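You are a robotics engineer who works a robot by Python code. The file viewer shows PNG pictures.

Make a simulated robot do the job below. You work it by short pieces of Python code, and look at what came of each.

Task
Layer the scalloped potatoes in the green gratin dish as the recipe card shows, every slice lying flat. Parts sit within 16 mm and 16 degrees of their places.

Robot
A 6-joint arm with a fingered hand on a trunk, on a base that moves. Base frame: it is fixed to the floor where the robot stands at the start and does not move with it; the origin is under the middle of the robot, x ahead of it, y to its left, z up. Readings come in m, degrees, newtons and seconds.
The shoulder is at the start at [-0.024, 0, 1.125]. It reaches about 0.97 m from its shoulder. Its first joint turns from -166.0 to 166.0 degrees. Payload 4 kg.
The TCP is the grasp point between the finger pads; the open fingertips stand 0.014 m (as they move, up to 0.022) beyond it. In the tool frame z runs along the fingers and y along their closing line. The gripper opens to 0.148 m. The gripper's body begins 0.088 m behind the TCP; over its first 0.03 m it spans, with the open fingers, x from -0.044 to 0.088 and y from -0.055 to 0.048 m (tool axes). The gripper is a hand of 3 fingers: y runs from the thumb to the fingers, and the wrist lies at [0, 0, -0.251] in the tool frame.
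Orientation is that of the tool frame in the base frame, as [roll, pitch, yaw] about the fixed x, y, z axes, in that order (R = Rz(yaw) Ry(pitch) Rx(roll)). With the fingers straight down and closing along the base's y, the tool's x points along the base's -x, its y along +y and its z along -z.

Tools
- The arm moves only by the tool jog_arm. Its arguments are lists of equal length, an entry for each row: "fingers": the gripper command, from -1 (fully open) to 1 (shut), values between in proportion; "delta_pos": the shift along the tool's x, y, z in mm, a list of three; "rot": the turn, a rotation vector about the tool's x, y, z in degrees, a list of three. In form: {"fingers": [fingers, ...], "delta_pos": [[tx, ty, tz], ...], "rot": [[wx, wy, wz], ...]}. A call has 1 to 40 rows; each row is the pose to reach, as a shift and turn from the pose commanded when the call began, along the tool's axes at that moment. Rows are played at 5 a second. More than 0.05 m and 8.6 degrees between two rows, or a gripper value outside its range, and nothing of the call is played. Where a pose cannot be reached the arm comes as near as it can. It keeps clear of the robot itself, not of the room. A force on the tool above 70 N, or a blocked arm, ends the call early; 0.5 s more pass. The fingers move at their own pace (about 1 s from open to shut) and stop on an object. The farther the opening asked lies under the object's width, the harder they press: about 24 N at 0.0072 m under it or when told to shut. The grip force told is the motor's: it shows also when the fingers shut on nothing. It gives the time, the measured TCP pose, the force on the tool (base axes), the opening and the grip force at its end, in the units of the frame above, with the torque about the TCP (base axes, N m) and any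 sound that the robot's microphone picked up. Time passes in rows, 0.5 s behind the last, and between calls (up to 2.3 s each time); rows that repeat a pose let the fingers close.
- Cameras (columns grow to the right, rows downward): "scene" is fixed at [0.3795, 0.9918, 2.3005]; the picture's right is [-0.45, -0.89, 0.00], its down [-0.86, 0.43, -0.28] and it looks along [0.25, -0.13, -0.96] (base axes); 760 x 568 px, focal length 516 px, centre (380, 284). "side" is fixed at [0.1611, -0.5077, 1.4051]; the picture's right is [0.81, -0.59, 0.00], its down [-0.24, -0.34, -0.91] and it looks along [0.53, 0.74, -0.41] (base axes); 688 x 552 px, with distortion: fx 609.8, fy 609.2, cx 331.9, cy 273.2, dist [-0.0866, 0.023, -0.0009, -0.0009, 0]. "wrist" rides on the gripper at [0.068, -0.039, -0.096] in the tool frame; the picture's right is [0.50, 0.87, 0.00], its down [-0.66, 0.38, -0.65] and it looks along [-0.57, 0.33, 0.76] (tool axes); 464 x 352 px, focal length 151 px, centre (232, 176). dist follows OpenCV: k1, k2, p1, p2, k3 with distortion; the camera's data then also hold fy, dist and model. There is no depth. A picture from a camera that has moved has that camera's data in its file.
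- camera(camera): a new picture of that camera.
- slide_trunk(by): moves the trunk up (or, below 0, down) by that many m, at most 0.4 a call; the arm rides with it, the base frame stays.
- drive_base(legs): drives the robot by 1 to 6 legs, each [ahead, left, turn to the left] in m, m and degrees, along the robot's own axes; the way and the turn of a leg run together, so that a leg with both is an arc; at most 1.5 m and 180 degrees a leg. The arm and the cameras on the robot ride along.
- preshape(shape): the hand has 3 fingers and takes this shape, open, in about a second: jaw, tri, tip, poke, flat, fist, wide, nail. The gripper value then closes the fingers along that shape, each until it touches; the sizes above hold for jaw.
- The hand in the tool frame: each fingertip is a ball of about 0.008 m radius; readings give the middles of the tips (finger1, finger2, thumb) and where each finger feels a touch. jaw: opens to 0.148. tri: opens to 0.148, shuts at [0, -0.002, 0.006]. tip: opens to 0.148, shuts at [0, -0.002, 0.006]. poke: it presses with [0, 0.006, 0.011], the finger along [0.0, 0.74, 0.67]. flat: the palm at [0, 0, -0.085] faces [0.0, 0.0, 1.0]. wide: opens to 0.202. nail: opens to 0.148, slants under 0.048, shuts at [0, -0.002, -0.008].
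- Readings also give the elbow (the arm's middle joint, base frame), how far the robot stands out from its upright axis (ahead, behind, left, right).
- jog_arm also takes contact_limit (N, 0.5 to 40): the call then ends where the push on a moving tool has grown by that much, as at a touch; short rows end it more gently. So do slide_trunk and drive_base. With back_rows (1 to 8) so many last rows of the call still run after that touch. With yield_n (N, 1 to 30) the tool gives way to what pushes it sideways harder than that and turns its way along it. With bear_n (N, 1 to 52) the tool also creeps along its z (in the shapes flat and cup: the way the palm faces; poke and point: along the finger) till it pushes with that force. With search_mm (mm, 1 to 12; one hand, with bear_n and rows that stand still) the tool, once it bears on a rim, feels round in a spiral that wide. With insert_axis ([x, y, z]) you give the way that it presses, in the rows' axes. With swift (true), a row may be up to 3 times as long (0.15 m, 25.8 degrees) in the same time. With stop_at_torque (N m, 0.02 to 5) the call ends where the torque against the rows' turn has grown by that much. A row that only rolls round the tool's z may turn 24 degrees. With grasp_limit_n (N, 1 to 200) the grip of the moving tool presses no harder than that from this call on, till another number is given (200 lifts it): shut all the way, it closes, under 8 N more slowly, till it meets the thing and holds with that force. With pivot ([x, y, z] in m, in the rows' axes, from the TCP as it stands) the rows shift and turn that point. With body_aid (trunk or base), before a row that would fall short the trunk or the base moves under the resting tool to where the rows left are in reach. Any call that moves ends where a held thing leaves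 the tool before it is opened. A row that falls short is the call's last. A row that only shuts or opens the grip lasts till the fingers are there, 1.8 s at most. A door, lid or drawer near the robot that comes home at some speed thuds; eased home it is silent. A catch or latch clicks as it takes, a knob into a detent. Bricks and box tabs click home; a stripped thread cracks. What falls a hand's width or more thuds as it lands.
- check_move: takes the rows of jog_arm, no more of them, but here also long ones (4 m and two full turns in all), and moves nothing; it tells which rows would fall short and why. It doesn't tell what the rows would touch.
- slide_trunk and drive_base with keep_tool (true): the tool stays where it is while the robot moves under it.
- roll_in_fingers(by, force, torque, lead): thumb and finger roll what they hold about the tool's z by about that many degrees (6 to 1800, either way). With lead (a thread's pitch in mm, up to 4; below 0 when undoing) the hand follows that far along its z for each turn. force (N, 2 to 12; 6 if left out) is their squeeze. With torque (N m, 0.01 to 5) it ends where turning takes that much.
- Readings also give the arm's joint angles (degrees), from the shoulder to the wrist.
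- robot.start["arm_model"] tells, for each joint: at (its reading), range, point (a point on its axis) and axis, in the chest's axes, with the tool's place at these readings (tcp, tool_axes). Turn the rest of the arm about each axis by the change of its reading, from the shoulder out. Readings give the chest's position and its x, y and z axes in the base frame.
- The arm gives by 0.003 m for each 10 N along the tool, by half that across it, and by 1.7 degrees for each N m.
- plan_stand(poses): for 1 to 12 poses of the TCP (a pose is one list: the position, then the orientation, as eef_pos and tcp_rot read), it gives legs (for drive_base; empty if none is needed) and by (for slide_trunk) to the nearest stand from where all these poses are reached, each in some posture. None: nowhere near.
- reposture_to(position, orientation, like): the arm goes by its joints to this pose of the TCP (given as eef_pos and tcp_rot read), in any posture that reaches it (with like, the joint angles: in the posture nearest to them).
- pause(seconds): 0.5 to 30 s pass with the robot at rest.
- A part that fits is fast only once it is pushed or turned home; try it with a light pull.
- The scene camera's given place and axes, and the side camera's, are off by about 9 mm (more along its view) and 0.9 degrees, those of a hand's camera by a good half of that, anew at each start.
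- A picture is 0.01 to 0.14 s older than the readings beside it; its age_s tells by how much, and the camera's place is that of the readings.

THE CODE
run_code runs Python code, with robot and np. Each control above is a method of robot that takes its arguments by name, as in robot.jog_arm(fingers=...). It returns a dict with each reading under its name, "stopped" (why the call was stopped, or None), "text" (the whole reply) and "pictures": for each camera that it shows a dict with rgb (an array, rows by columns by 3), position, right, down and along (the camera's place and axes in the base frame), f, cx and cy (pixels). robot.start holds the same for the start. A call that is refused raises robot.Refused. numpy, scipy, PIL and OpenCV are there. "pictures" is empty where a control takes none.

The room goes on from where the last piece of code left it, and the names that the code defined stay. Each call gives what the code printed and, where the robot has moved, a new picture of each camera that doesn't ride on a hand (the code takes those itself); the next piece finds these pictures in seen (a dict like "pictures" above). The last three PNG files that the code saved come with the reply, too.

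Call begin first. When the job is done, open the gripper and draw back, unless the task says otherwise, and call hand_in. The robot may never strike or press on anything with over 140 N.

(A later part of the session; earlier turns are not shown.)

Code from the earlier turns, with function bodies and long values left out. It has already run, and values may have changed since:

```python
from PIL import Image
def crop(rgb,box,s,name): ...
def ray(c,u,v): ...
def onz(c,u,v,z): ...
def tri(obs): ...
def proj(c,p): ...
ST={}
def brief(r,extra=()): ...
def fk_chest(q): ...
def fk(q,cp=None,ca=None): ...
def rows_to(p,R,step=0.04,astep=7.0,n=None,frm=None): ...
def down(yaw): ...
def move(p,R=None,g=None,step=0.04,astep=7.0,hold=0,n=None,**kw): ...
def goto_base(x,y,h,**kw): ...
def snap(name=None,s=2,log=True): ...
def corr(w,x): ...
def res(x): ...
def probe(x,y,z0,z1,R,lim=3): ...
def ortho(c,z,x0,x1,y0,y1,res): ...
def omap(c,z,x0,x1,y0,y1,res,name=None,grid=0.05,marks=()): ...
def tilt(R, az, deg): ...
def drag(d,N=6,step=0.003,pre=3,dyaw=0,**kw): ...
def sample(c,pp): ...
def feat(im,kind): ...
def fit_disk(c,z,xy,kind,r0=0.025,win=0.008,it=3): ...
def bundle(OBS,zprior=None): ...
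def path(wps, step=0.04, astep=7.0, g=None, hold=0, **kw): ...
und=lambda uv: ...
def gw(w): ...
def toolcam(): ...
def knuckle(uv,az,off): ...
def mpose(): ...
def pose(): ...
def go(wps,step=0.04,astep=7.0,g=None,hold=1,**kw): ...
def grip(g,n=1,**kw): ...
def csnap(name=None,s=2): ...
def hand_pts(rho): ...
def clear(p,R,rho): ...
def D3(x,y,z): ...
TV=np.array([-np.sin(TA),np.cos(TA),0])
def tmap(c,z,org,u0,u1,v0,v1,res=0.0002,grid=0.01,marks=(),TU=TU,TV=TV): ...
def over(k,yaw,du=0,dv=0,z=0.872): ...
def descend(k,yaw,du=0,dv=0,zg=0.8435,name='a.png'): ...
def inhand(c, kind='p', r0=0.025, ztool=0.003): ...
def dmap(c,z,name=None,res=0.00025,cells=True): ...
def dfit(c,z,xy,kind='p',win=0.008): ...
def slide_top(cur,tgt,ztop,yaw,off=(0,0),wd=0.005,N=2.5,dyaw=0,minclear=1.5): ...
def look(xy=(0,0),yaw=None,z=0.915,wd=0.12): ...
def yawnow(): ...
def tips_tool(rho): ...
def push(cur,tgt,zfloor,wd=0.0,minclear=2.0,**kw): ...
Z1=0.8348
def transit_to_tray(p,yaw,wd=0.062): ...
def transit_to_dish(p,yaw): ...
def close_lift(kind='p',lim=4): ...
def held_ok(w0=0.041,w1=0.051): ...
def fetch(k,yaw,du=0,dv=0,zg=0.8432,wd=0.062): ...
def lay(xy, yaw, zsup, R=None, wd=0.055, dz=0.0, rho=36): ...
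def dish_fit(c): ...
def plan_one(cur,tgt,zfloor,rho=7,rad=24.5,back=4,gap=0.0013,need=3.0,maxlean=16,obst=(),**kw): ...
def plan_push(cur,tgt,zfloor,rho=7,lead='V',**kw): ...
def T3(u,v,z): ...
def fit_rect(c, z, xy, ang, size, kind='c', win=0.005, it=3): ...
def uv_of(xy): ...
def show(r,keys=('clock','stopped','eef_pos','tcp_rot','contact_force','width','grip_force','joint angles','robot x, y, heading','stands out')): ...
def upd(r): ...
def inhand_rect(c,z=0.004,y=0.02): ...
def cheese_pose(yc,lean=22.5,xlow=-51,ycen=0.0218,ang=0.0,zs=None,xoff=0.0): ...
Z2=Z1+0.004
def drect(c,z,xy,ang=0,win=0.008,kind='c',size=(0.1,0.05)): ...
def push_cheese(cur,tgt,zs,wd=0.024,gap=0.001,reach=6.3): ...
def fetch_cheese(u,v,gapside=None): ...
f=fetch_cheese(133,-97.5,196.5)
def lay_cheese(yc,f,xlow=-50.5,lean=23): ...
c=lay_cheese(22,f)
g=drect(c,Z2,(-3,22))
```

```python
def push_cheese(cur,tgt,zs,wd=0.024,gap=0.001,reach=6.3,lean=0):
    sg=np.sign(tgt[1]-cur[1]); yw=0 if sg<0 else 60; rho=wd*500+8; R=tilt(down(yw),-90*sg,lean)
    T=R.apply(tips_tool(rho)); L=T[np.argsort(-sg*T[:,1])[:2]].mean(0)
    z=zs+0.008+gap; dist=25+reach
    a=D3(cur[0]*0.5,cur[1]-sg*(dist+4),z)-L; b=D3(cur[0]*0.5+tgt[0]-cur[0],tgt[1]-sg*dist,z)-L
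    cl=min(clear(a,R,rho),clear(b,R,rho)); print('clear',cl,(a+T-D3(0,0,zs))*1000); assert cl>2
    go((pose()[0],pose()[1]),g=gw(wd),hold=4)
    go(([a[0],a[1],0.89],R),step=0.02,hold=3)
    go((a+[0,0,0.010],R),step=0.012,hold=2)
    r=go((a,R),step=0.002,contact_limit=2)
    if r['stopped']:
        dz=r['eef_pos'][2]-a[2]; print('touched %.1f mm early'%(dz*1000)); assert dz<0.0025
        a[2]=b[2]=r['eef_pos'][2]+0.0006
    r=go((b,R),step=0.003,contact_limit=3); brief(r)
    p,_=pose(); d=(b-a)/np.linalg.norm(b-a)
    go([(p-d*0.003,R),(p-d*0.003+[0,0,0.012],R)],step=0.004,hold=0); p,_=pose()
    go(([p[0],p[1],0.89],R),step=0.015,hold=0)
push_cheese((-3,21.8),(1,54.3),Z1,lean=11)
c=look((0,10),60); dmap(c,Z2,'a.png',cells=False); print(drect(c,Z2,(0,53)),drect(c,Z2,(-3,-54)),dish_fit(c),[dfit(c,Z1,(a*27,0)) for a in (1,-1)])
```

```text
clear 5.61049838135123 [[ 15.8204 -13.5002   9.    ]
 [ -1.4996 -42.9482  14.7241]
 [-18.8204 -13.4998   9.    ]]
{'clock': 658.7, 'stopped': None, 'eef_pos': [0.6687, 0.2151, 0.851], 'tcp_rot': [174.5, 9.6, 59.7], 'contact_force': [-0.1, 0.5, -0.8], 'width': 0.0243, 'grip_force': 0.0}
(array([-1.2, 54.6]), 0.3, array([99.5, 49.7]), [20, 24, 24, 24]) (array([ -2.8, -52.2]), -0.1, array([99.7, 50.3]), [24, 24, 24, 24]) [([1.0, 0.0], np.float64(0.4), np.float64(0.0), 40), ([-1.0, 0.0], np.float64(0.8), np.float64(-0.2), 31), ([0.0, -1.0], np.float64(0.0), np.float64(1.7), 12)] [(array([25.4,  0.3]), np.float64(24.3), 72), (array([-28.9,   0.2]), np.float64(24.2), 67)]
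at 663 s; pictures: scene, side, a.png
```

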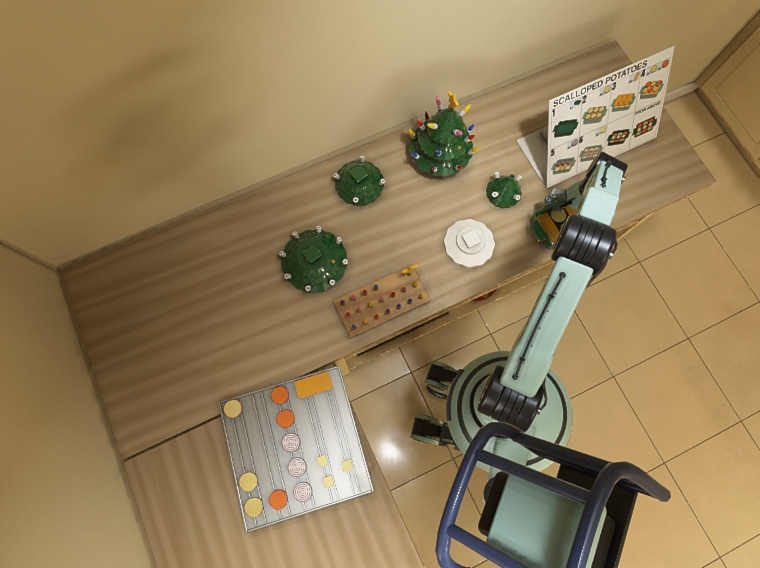

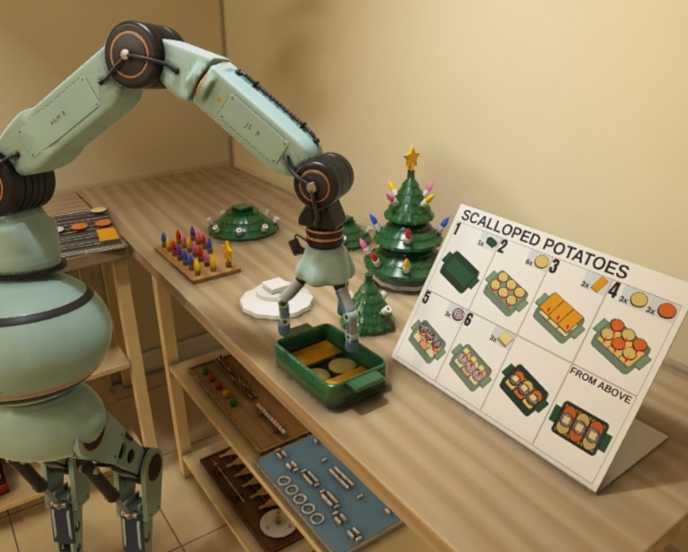

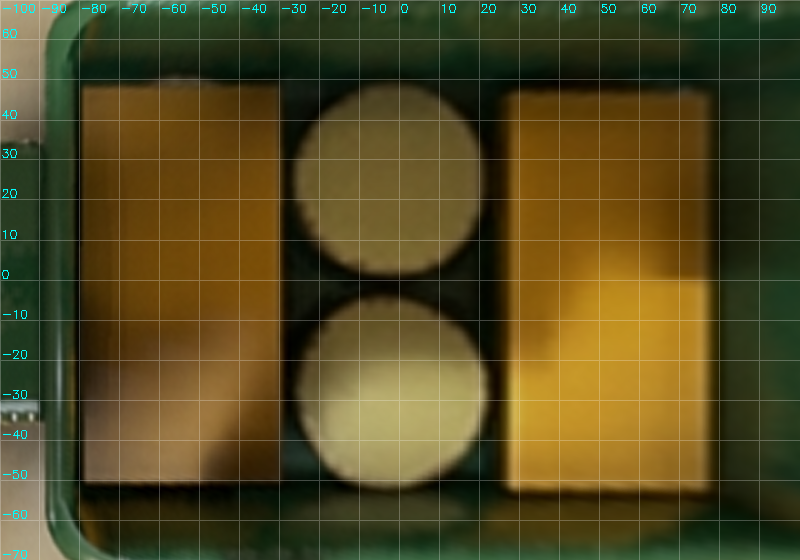

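```python
f=fetch_cheese(197,-96.5)
c=lay_cheese(0.8,f); dmap(c,Z2,'a.png',cells=False); print([drect(c,Z2,(-2,y),win=0.004) for y in (54,1,-53)],dish_fit(c))
Image.fromarray(c['rgb']).resize((928,704),Image.LANCZOS).save('c.png')
```

```text
[198.3 -96.8] (-9.726814662882752, array([ 50.1, 100. ]), [24, 23, 13, 24])
STOPPED: stopped in row 8: the force on the tool changed by as much as was asked; the commanded pose now lies on the row's line, as far along as the tool got
{'clock': 673.1, 'stopped': 'stopped in row 8: ', 'eef_pos': [0.5566, 1.0758, 0.8428], 'tcp_rot': [179.8, -0.1, 170.5], 'contact_force': [0.5, -0.1, 0.0], 'width': 0.065, 'grip_force': 0.0}
Traceback (most recent call last):
  File "code58", line 2, in <module>
    f=fetch_cheese(197,-96.5)
  File "code55", line 17, in fetch_cheese
    assert r['eef_pos'][2]<0.8428
           ^^^^^^^^^^^^^^^^^^^^^^
AssertionError
at 673 s; pictures: scene, side
```

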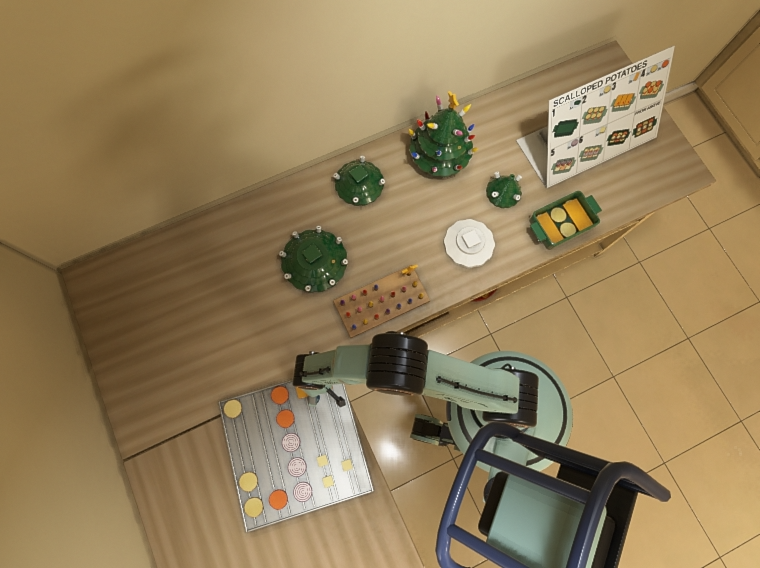

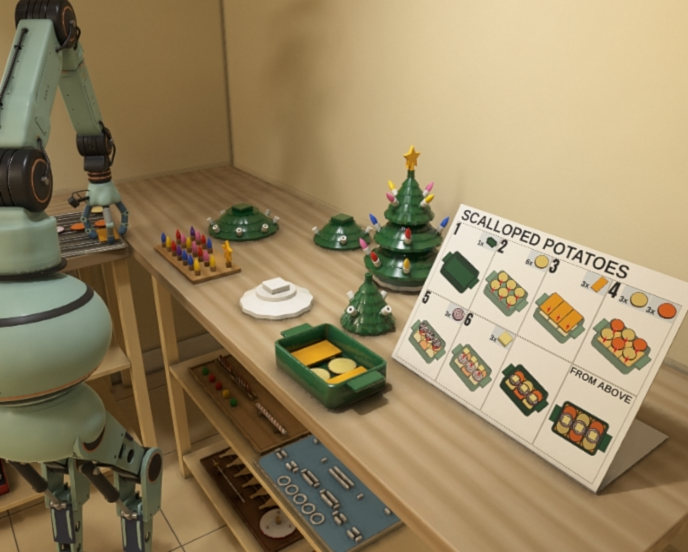

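```python
c=csnap('b.png',3); print(inhand_rect(c), c['position'][2]-0.0924)
f=fit_rect(c,0.8375,T3(197,-96.5,0),-10,(0.05,0.1)); print(uv_of(f[0]),f[1:])
```

```text
(array([0.0028, 0.0188]), -0.1775473447581757, array([49.5, 97.9]), [20, 24, 24, 24]) 0.8429550607863496
[197.6 -97.6] (-9.45319531931853, array([50. , 99.5]), [24, 24, 20, 24])
at 673 s; pictures: b.png
```

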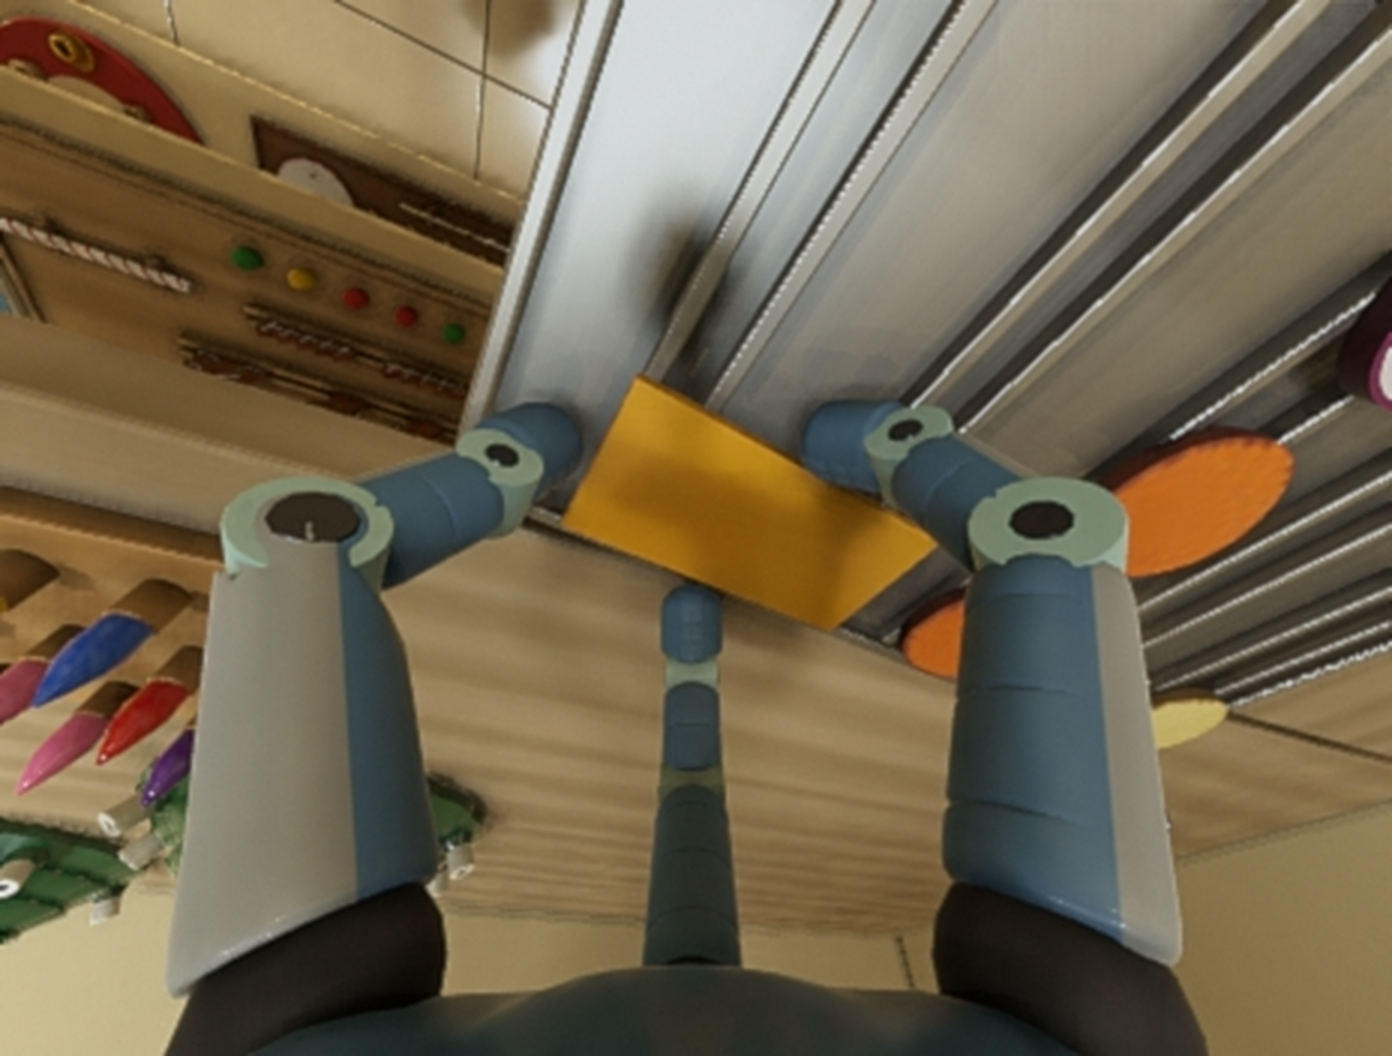

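```python
p,R=pose()
r=go((p+TV*0.0015-[0,0,0.0017],R),step=0.001,contact_limit=3); brief(r,('touch',))
r=grip(1,9,grasp_limit_n=4); brief(r,('touch',))
p,R=pose(); r=go((p+[0,0,0.014],R),step=0.003,hold=2); brief(r,('touch',))
c=csnap('b.png',2); f=inhand_rect(c); print(f)
r=upd(robot.pause(seconds=3)); brief(r,('touch',)); print(inhand_rect(csnap()))
```

```text
{'clock': 674.1, 'stopped': None, 'eef_pos': [0.5556, 1.0765, 0.8434], 'tcp_rot': [179.8, -0.1, 170.5], 'contact_force': [0.9, -1.0, 2.3], 'width': 0.0654, 'grip_force': 0.0, 'touch': [None, [-0.0322, 0.02, 0.0118], None]}
{'clock': 676.3, 'stopped': None, 'eef_pos': [0.5558, 1.0768, 0.8435], 'tcp_rot': [179.8, 0.0, 170.5], 'contact_force': [1.7, -0.6, 2.5], 'width': 0.0559, 'grip_force': 4.2, 'touch': [[0.0213, 0.0157, 0.0059], [-0.0305, 0.0192, 0.0092], [-0.0005, -0.029, 0.0079]]}
{'clock': 677.8, 'stopped': None, 'eef_pos': [0.5555, 1.0774, 0.8558], 'tcp_rot': [179.9, -0.2, 170.5], 'contact_force': [0.6, -0.2, 0.7], 'width': 0.0552, 'grip_force': 4.2, 'touch': [[0.0226, 0.0157, 0.0057], [-0.0281, 0.0186, 0.0046], [-0.0003, -0.0271, 0.0059]]}
(array([-0.0016,  0.0215]), 1.3033407013903449, array([50.5, 99.7]), [14, 22, 19, 19])
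{'clock': 680.8, 'stopped': None, 'eef_pos': [0.5555, 1.0774, 0.8558], 'tcp_rot': [179.9, -0.2, 170.5], 'contact_force': [-0.2, 0.6, -0.6], 'width': 0.055, 'grip_force': 4.1, 'touch': [[0.0219, 0.0164, 0.0058], [-0.0272, 0.0184, 0.0061], [0.0004, -0.028, 0.0047]]}
(array([-0.0019,  0.0216]), 1.7654404428937387, array([50.4, 99.4]), [14, 24, 19, 19])
at 681 s; pictures: scene, side, b.png
```

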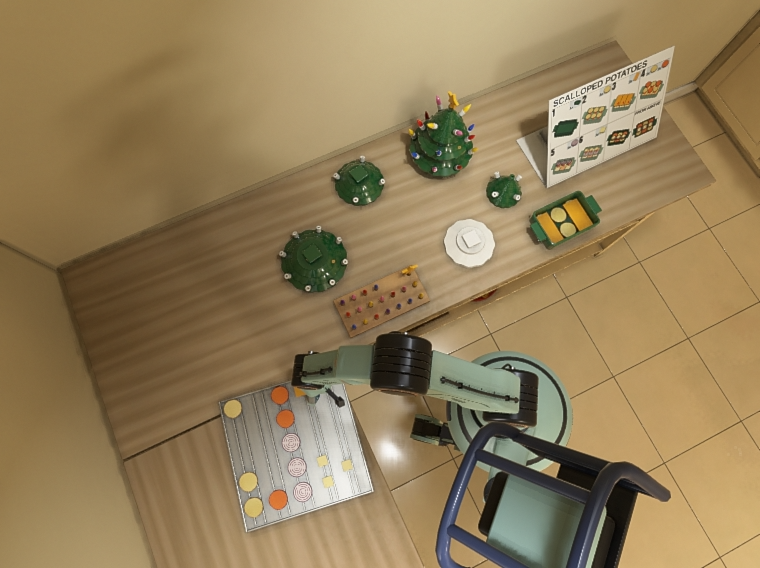

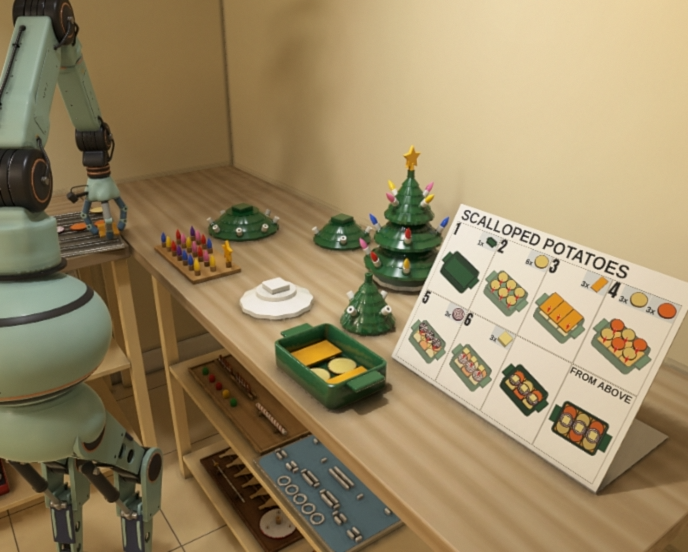

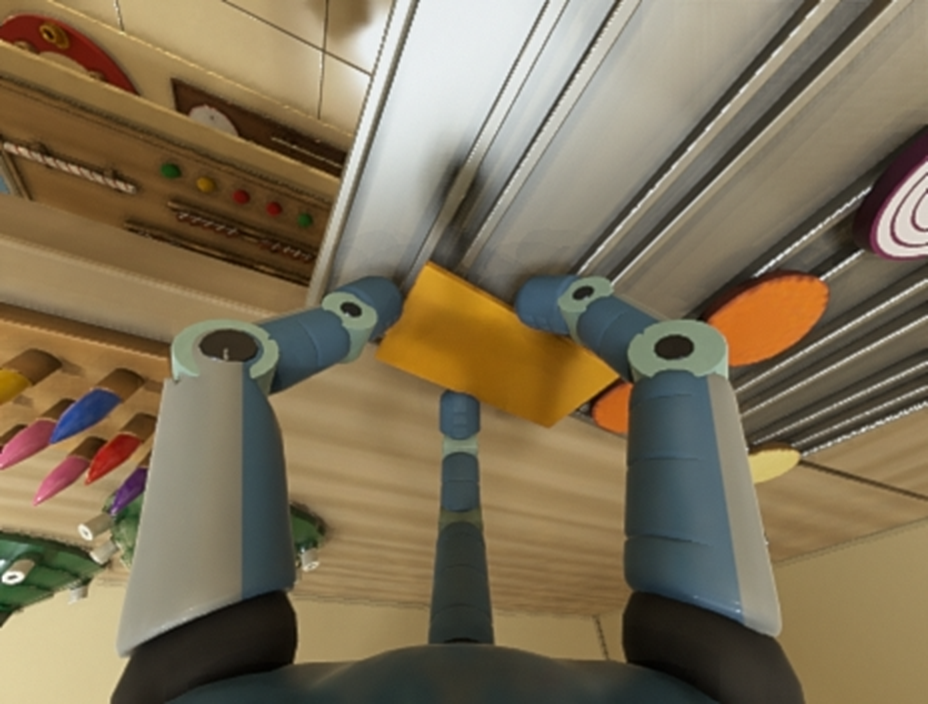

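```python
p,R=pose(); u,v=uv_of(p)
go((T3(135,v,0.856),R),step=0.012,hold=2)
r=go((T3(135,v,0.8435),R),step=0.002,contact_limit=2); brief(r,('touch',))
grip(gw(0.066),6)
c=csnap(); f=fit_rect(c,0.8375,T3(137,-96.5,0),-10,(0.05,0.1)); u,v=uv_of(f[0]); print(u,v,f[1:])
R=down(180+f[1])
go((T3(u,v-21,0.846),R),step=0.002,hold=1)
r=go((T3(u,v-21,0.838),R),step=0.002,contact_limit=3); brief(r,('touch',))
p,R=pose(); go((p+[0,0,0.0004],R),hold=1)
r=grip(1,9,grasp_limit_n=4); brief(r,('touch',))
p,R=pose(); r=go((p+[0,0,0.014],R),step=0.003,hold=2); brief(r,('touch',))
c=csnap('b.png',2); f=inhand_rect(c); print(f)
```

```text
{'clock': 684.3, 'stopped': None, 'eef_pos': [0.495, 1.0885, 0.8443], 'tcp_rot': [179.9, -0.2, 170.5], 'contact_force': [0.3, -0.9, 1.2], 'width': 0.0556, 'grip_force': 4.0, 'touch': [[0.0238, 0.0169, 0.0066], [-0.0275, 0.0178, 0.0052], [0.0006, -0.0285, 0.0075]]}
137.9 -91.7 (-11.295088349555959, array([50.2, 99.9]), [24, 24, 20, 24])
STOPPED: stopped in row 5: the force on the tool changed by as much as was asked; the commanded pose now lies on the row's line, as far along as the tool got
{'clock': 688.9, 'stopped': 'stopped in row 5: ', 'eef_pos': [0.4984, 1.0905, 0.8414], 'tcp_rot': [-180.0, 0.3, 168.7], 'contact_force': [0.4, -1.2, 0.5], 'width': 0.065, 'grip_force': 0.1, 'touch': [[0.0355, 0.0253, 0.0116], None, None]}
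{'clock': 691.6, 'stopped': None, 'eef_pos': [0.499, 1.0884, 0.8426], 'tcp_rot': [-179.9, 0.3, 168.7], 'contact_force': [0.3, -2.7, 0.4], 'width': 0.0565, 'grip_force': 3.6, 'touch': [[0.0242, 0.0173, 0.0069], [-0.0261, 0.0163, 0.0042], [0.0009, -0.0301, 0.0075]]}
{'clock': 693.1, 'stopped': None, 'eef_pos': [0.4991, 1.0898, 0.855], 'tcp_rot': [180.0, 0.3, 168.7], 'contact_force': [-0.5, 0.0, -0.7], 'width': 0.0559, 'grip_force': 3.7, 'touch': [[0.0242, 0.0182, 0.0058], [-0.0258, 0.0174, 0.0063], [-0.0002, -0.0294, 0.006]]}
(array([-0.0003,  0.0206]), -0.9707172680001703, array([50.9, 99.8]), [15, 23, 23, 20])
at 693 s; pictures: scene, side, b.png
```

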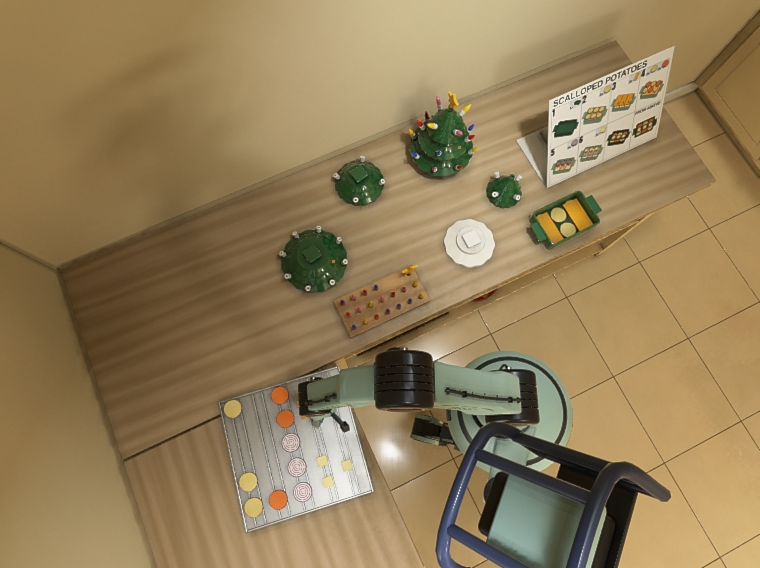

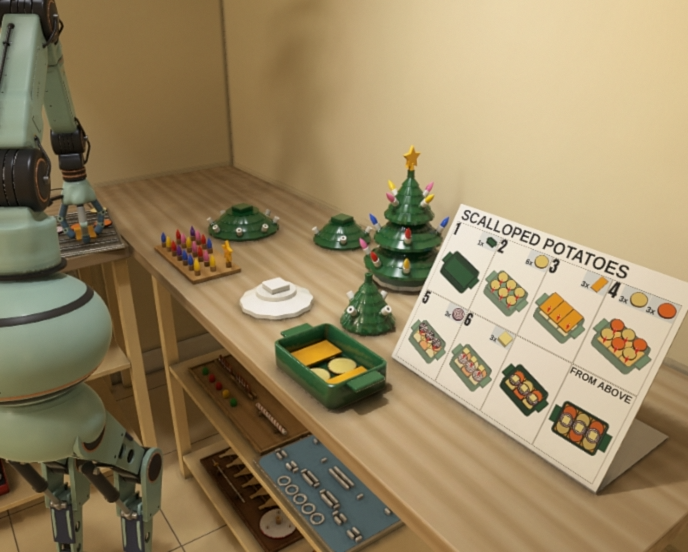

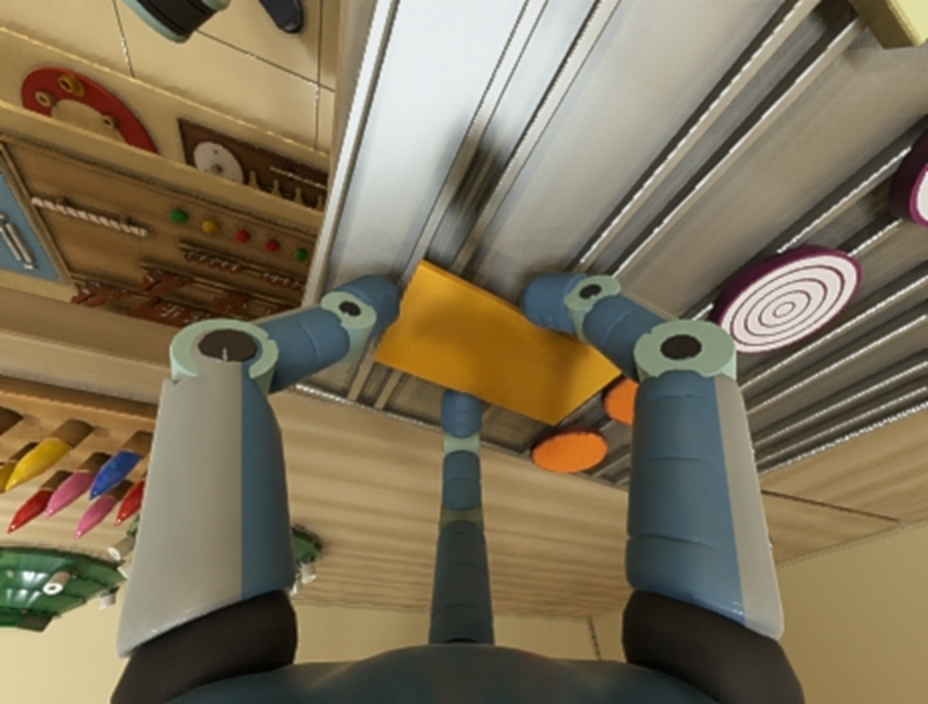

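```python
c=lay_cheese(0.8,f); dmap(c,Z2,'a.png',cells=False); print([drect(c,Z2,(-2,y),win=0.004) for y in (54,1,-53)],dish_fit(c))
Image.fromarray(c['rgb']).resize((928,704),Image.LANCZOS).save('c.png')
```

```text
{'clock': 704.1, 'stopped': None, 'eef_pos': [0.6751, 0.2017, 0.9198], 'tcp_rot': [179.9, 0.2, -90.0], 'contact_force': [0.8, 0.2, -0.2], 'width': 0.0542, 'grip_force': 4.0, 'touch': [[0.0249, 0.0182, 0.0056], [-0.0257, 0.0178, 0.0049], [-0.0003, -0.0271, 0.0068]]}
4.358952814630301
{'clock': 709.9, 'stopped': None, 'eef_pos': [0.6764, 0.2038, 0.8696], 'tcp_rot': [-157.1, 0.0, -90.0], 'contact_force': [-0.6, 0.4, -0.4], 'width': 0.0544, 'grip_force': 3.7, 'touch': [[0.0236, 0.018, 0.0055], [-0.0268, 0.0188, 0.0062], [0.0012, -0.0274, 0.0065]]}
{'clock': 712.1, 'stopped': None, 'eef_pos': [0.6764, 0.2038, 0.8699], 'tcp_rot': [-157.1, 0.0, -90.0], 'contact_force': [-0.3, -0.6, -0.3], 'width': 0.0638, 'grip_force': 0.0}
[(array([-1.8, 53.3]), 0.2, array([99.6, 49.6]), [19, 24, 24, 24]), (array([-3.7,  1.2]), 0.6, array([99.7, 49.9]), [24, 24, 24, 24]), (array([ -3.5, -53.9]), -0.5, array([99.9, 49.9]), [24, 18, 24, 24])] [([1.0, 0.0], np.float64(-0.2), np.float64(0.1), 40), ([-1.0, 0.0], np.float64(1.6), np.float64(0.1), 25), ([0.0, 1.0], np.float64(0.4), np.float64(0.0), 10), ([0.0, -1.0], np.float64(1.2), np.float64(3.1), 12)]
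at 723 s; pictures: scene, side, a.png, c.png
```

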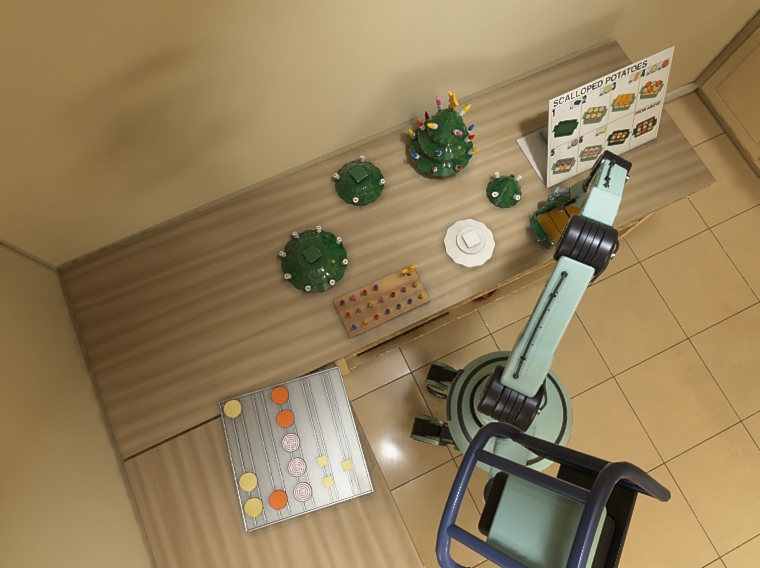

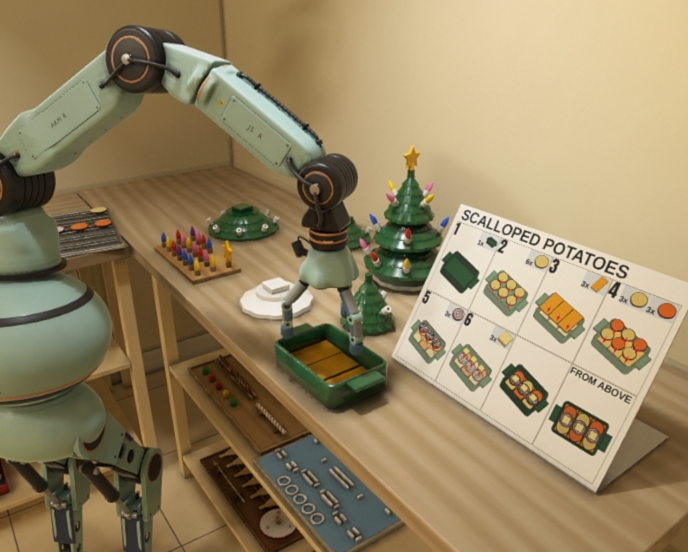

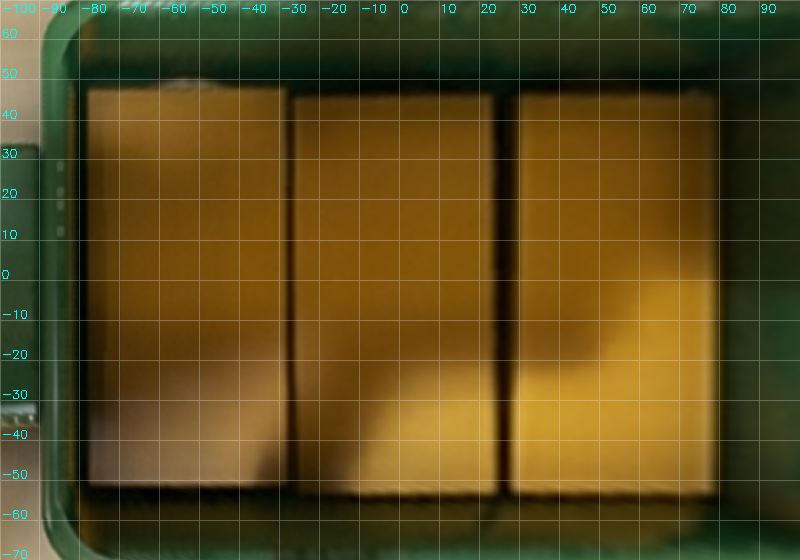

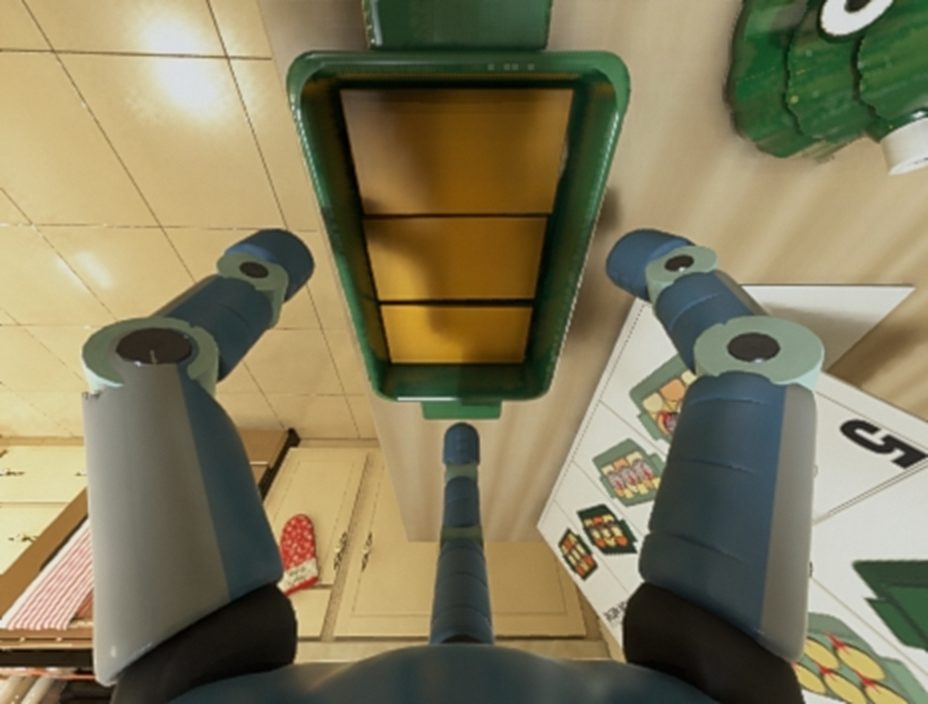

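```python
DC=np.array([0.6655,0.2015])
Z3=Z2+0.0075
def feat(im,kind):
    R_,G_,B_=im[...,0],im[...,1],im[...,2]
    if kind=='p': return (R_+G_)/2-0.6*B_
    if kind=='s': return R_-0.7*B_-0.2*G_
    if kind=='o': return G_
    if kind=='P': return 200*(B_+0.5*G_)/(R_+10)+0.3*G_      # potato on cheese
    if kind=='S': return -400*G_/(R_+10)                     # sweet potato on cheese
print([[round(clear(D3(x,y,Z2+0.0145),down(90),35.5),1) for y in (20,24,28)] for x in (14,16,18)])
fetch('S1',136.7,0,-0.003)
transit_to_dish(D3(16,-24,0.895),90)
lay((16,-24),90,Z2)
c=csnap('c.png',2); f=dfit(c,Z3,(16,-24),'S'); print(f); dmap(c,Z3,'a.png');
```

```text
[[6.3, 4.5, 0.6], [4.3, 4.3, 0.6], [2.3, 2.3, 0.6]]
fit (array([0.3295, 1.3032]), np.float64(0.023989201495427867), 63) prior [0.3308 1.3027]
{'clock': 733.1, 'stopped': None, 'eef_pos': [0.3286, 1.3008, 0.8436], 'tcp_rot': [-179.9, -0.5, 136.6], 'contact_force': [0.2, -0.2, 0.4], 'width': 0.0617, 'grip_force': 0.1}
est [0.3293 1.3002 0.8433]
{'clock': 735.9, 'stopped': None, 'eef_pos': [0.3286, 1.3006, 0.8436], 'tcp_rot': [-179.9, -0.4, 136.6], 'contact_force': [0.2, -0.5, 0.3], 'width': 0.0467, 'grip_force': 3.3, 'touch': [[0.0216, 0.0122, 0.0063], [-0.0221, 0.0131, 0.0062], [0.0001, -0.0233, 0.0054]]}
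{'clock': 737.4, 'stopped': None, 'eef_pos': [0.3298, 1.3002, 0.8676], 'tcp_rot': [-179.9, -0.4, 136.6], 'contact_force': [0.0, 0.7, -0.5], 'width': 0.0459, 'grip_force': 4.2, 'touch': [[0.0203, 0.0134, 0.0058], [-0.0217, 0.0142, 0.006], [-0.0006, -0.0226, 0.0047]]}
in hand (array([-0.0005,  0.0005]), np.float64(0.02342274306590455), 63)
lay clearance 4.2
{'clock': 751.4, 'stopped': None, 'eef_pos': [0.68, 0.1779, 0.8533], 'tcp_rot': [-179.9, -0.3, 89.9], 'contact_force': [0.2, -0.1, 0.2], 'width': 0.0458, 'grip_force': 4.2, 'touch': [[0.0204, 0.0125, 0.0056], [-0.0219, 0.0143, 0.006], [-0.0002, -0.0242, 0.0064]]}
(array([ 15. , -23.3]), np.float64(25.3), 59)
at 755 s; pictures: scene, side, b.png, c.png, a.png
```

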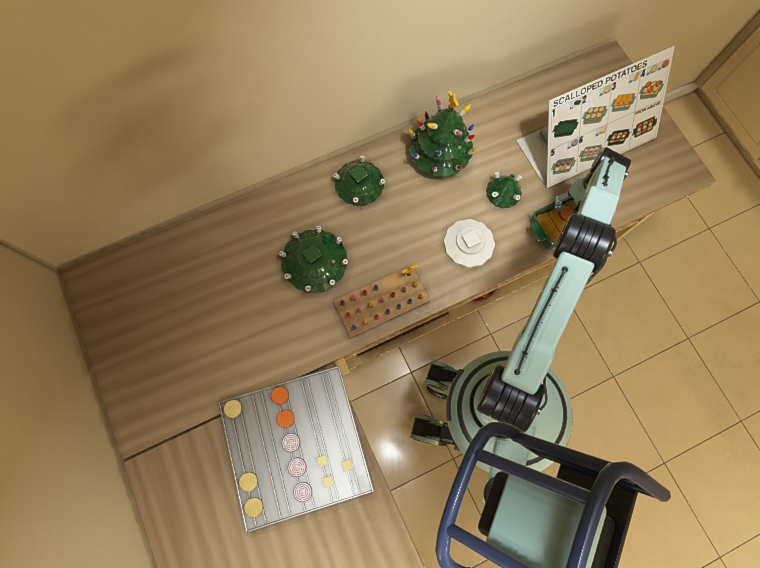

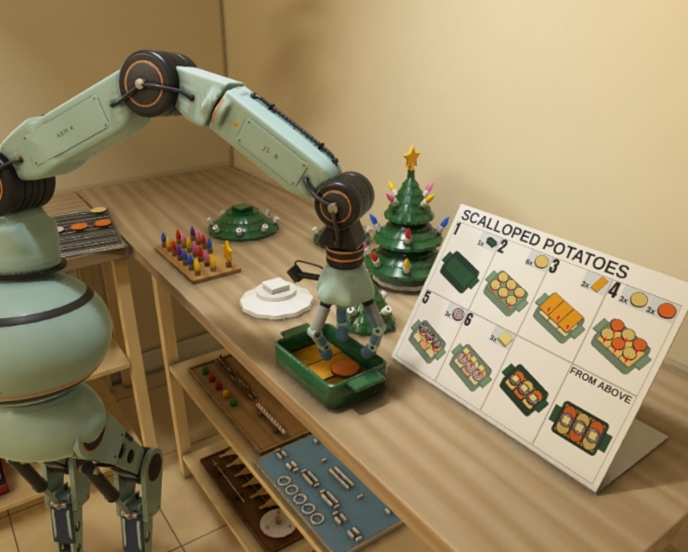

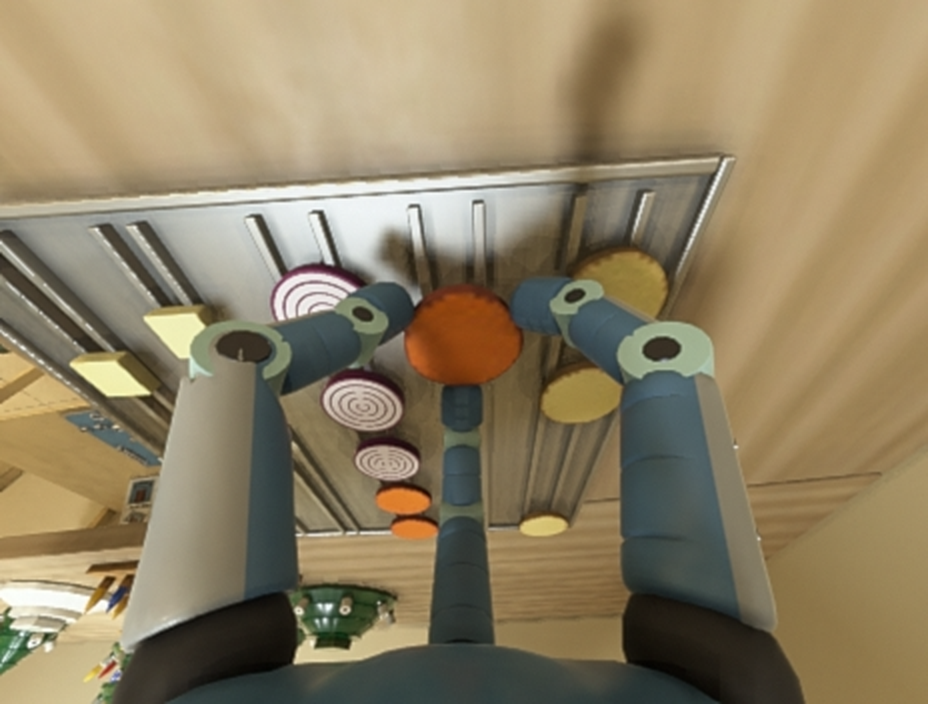

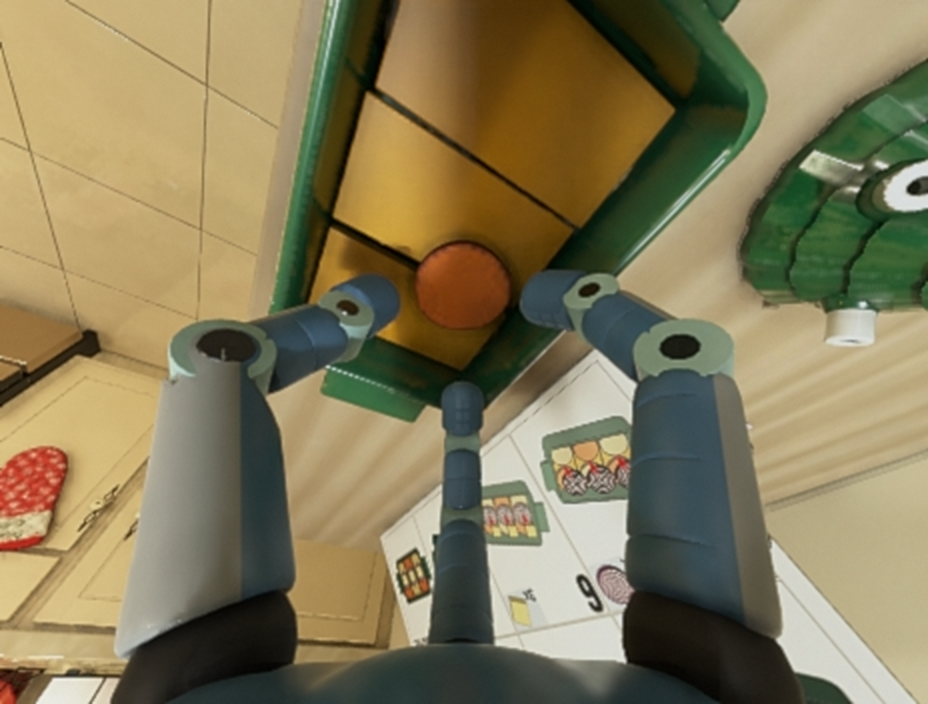

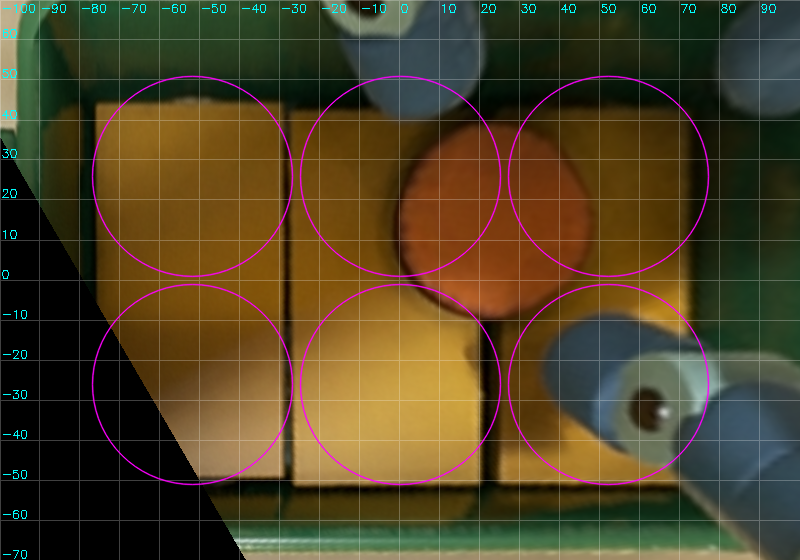

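```python
push((15.2,-24),(26.3,-53.5),Z2+0.0003)
c=look((0,-20),60); print(dfit(c,Z3,(26,-53),'S'),[drect(c,Z2,(-2,y),win=0.004) for y in (54,1)],dish_fit(c)); dmap(c,Z3,'c.png');
fetch('A2',169.7,0,0)
transit_to_dish(D3(-16,-22,0.895),30)
lay((-16,-22),30,Z2)
c=csnap(); f=dfit(c,Z3,(-16,-22),'P'); print(f); dmap(c,Z3,'a.png');
```

```text
push: clear 3.8 lean 0 toward 0 yaw 141 [ 1.1055 13.4585] [ 13.9663 -20.7212]
{'clock': 763.2, 'stopped': None, 'eef_pos': [0.6797, 0.1798, 0.854], 'tcp_rot': [-179.9, 0.2, 140.6], 'contact_force': [0.4, -0.5, 0.0], 'width': 0.0, 'grip_force': 4.1}
(array([ 25. , -52.1]), np.float64(26.6), 50) [(array([-1.4, 54.7]), 0.2, array([99.3, 49.4]), [18, 24, 24, 24]), (array([-3.3,  2.8]), 0.2, array([99.3, 49.6]), [24, 24, 24, 24])] [([1.0, 0.0], np.float64(0.2), np.float64(0.3), 40), ([-1.0, 0.0], np.float64(1.0), np.float64(0.6), 38), ([0.0, -1.0], np.float64(0.4), np.float64(1.1), 12)]
fit (array([0.4069, 1.355 ]), np.float64(0.024037632283128517), 72) prior [0.4065 1.3554]
{'clock': 780.4, 'stopped': None, 'eef_pos': [0.4043, 1.3533, 0.8441], 'tcp_rot': [179.7, -0.2, 169.9], 'contact_force': [0.1, 0.8, 0.5], 'width': 0.0615, 'grip_force': 0.0}
est [0.4059 1.3546 0.8435]
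{'clock': 783.2, 'stopped': None, 'eef_pos': [0.4057, 1.3546, 0.844], 'tcp_rot': [179.7, -0.2, 169.9], 'contact_force': [0.1, 0.5, 0.8], 'width': 0.0453, 'grip_force': 3.6, 'touch': [[0.0239, 0.0129, 0.0082], [-0.0239, 0.0125, 0.0071], [0.0002, -0.0211, 0.0061]]}
{'clock': 784.7, 'stopped': None, 'eef_pos': [0.4059, 1.3538, 0.868], 'tcp_rot': [-179.8, -0.3, 170.0], 'contact_force': [-0.2, 0.1, -0.2], 'width': 0.0453, 'grip_force': 4.0, 'touch': [[0.0221, 0.0121, 0.0063], [-0.0233, 0.0126, 0.0062], [-0.0006, -0.023, 0.0058]]}
in hand (array([0.0006, 0.0013]), np.float64(0.0236900359843788), 59)
lay clearance 4.2
{'clock': 798.6, 'stopped': None, 'eef_pos': [0.6487, 0.1802, 0.8543], 'tcp_rot': [-179.6, -0.1, 30.3], 'contact_force': [-0.4, -0.2, -0.1], 'width': 0.045, 'grip_force': 3.9, 'touch': [[0.0226, 0.0123, 0.006], [-0.023, 0.0125, 0.0058], [-0.0011, -0.024, 0.0058]]}
(array([-14.5, -21.5]), np.float64(24.1), 71)
at 802 s; pictures: scene, side, c.png, b.png, a.png
```

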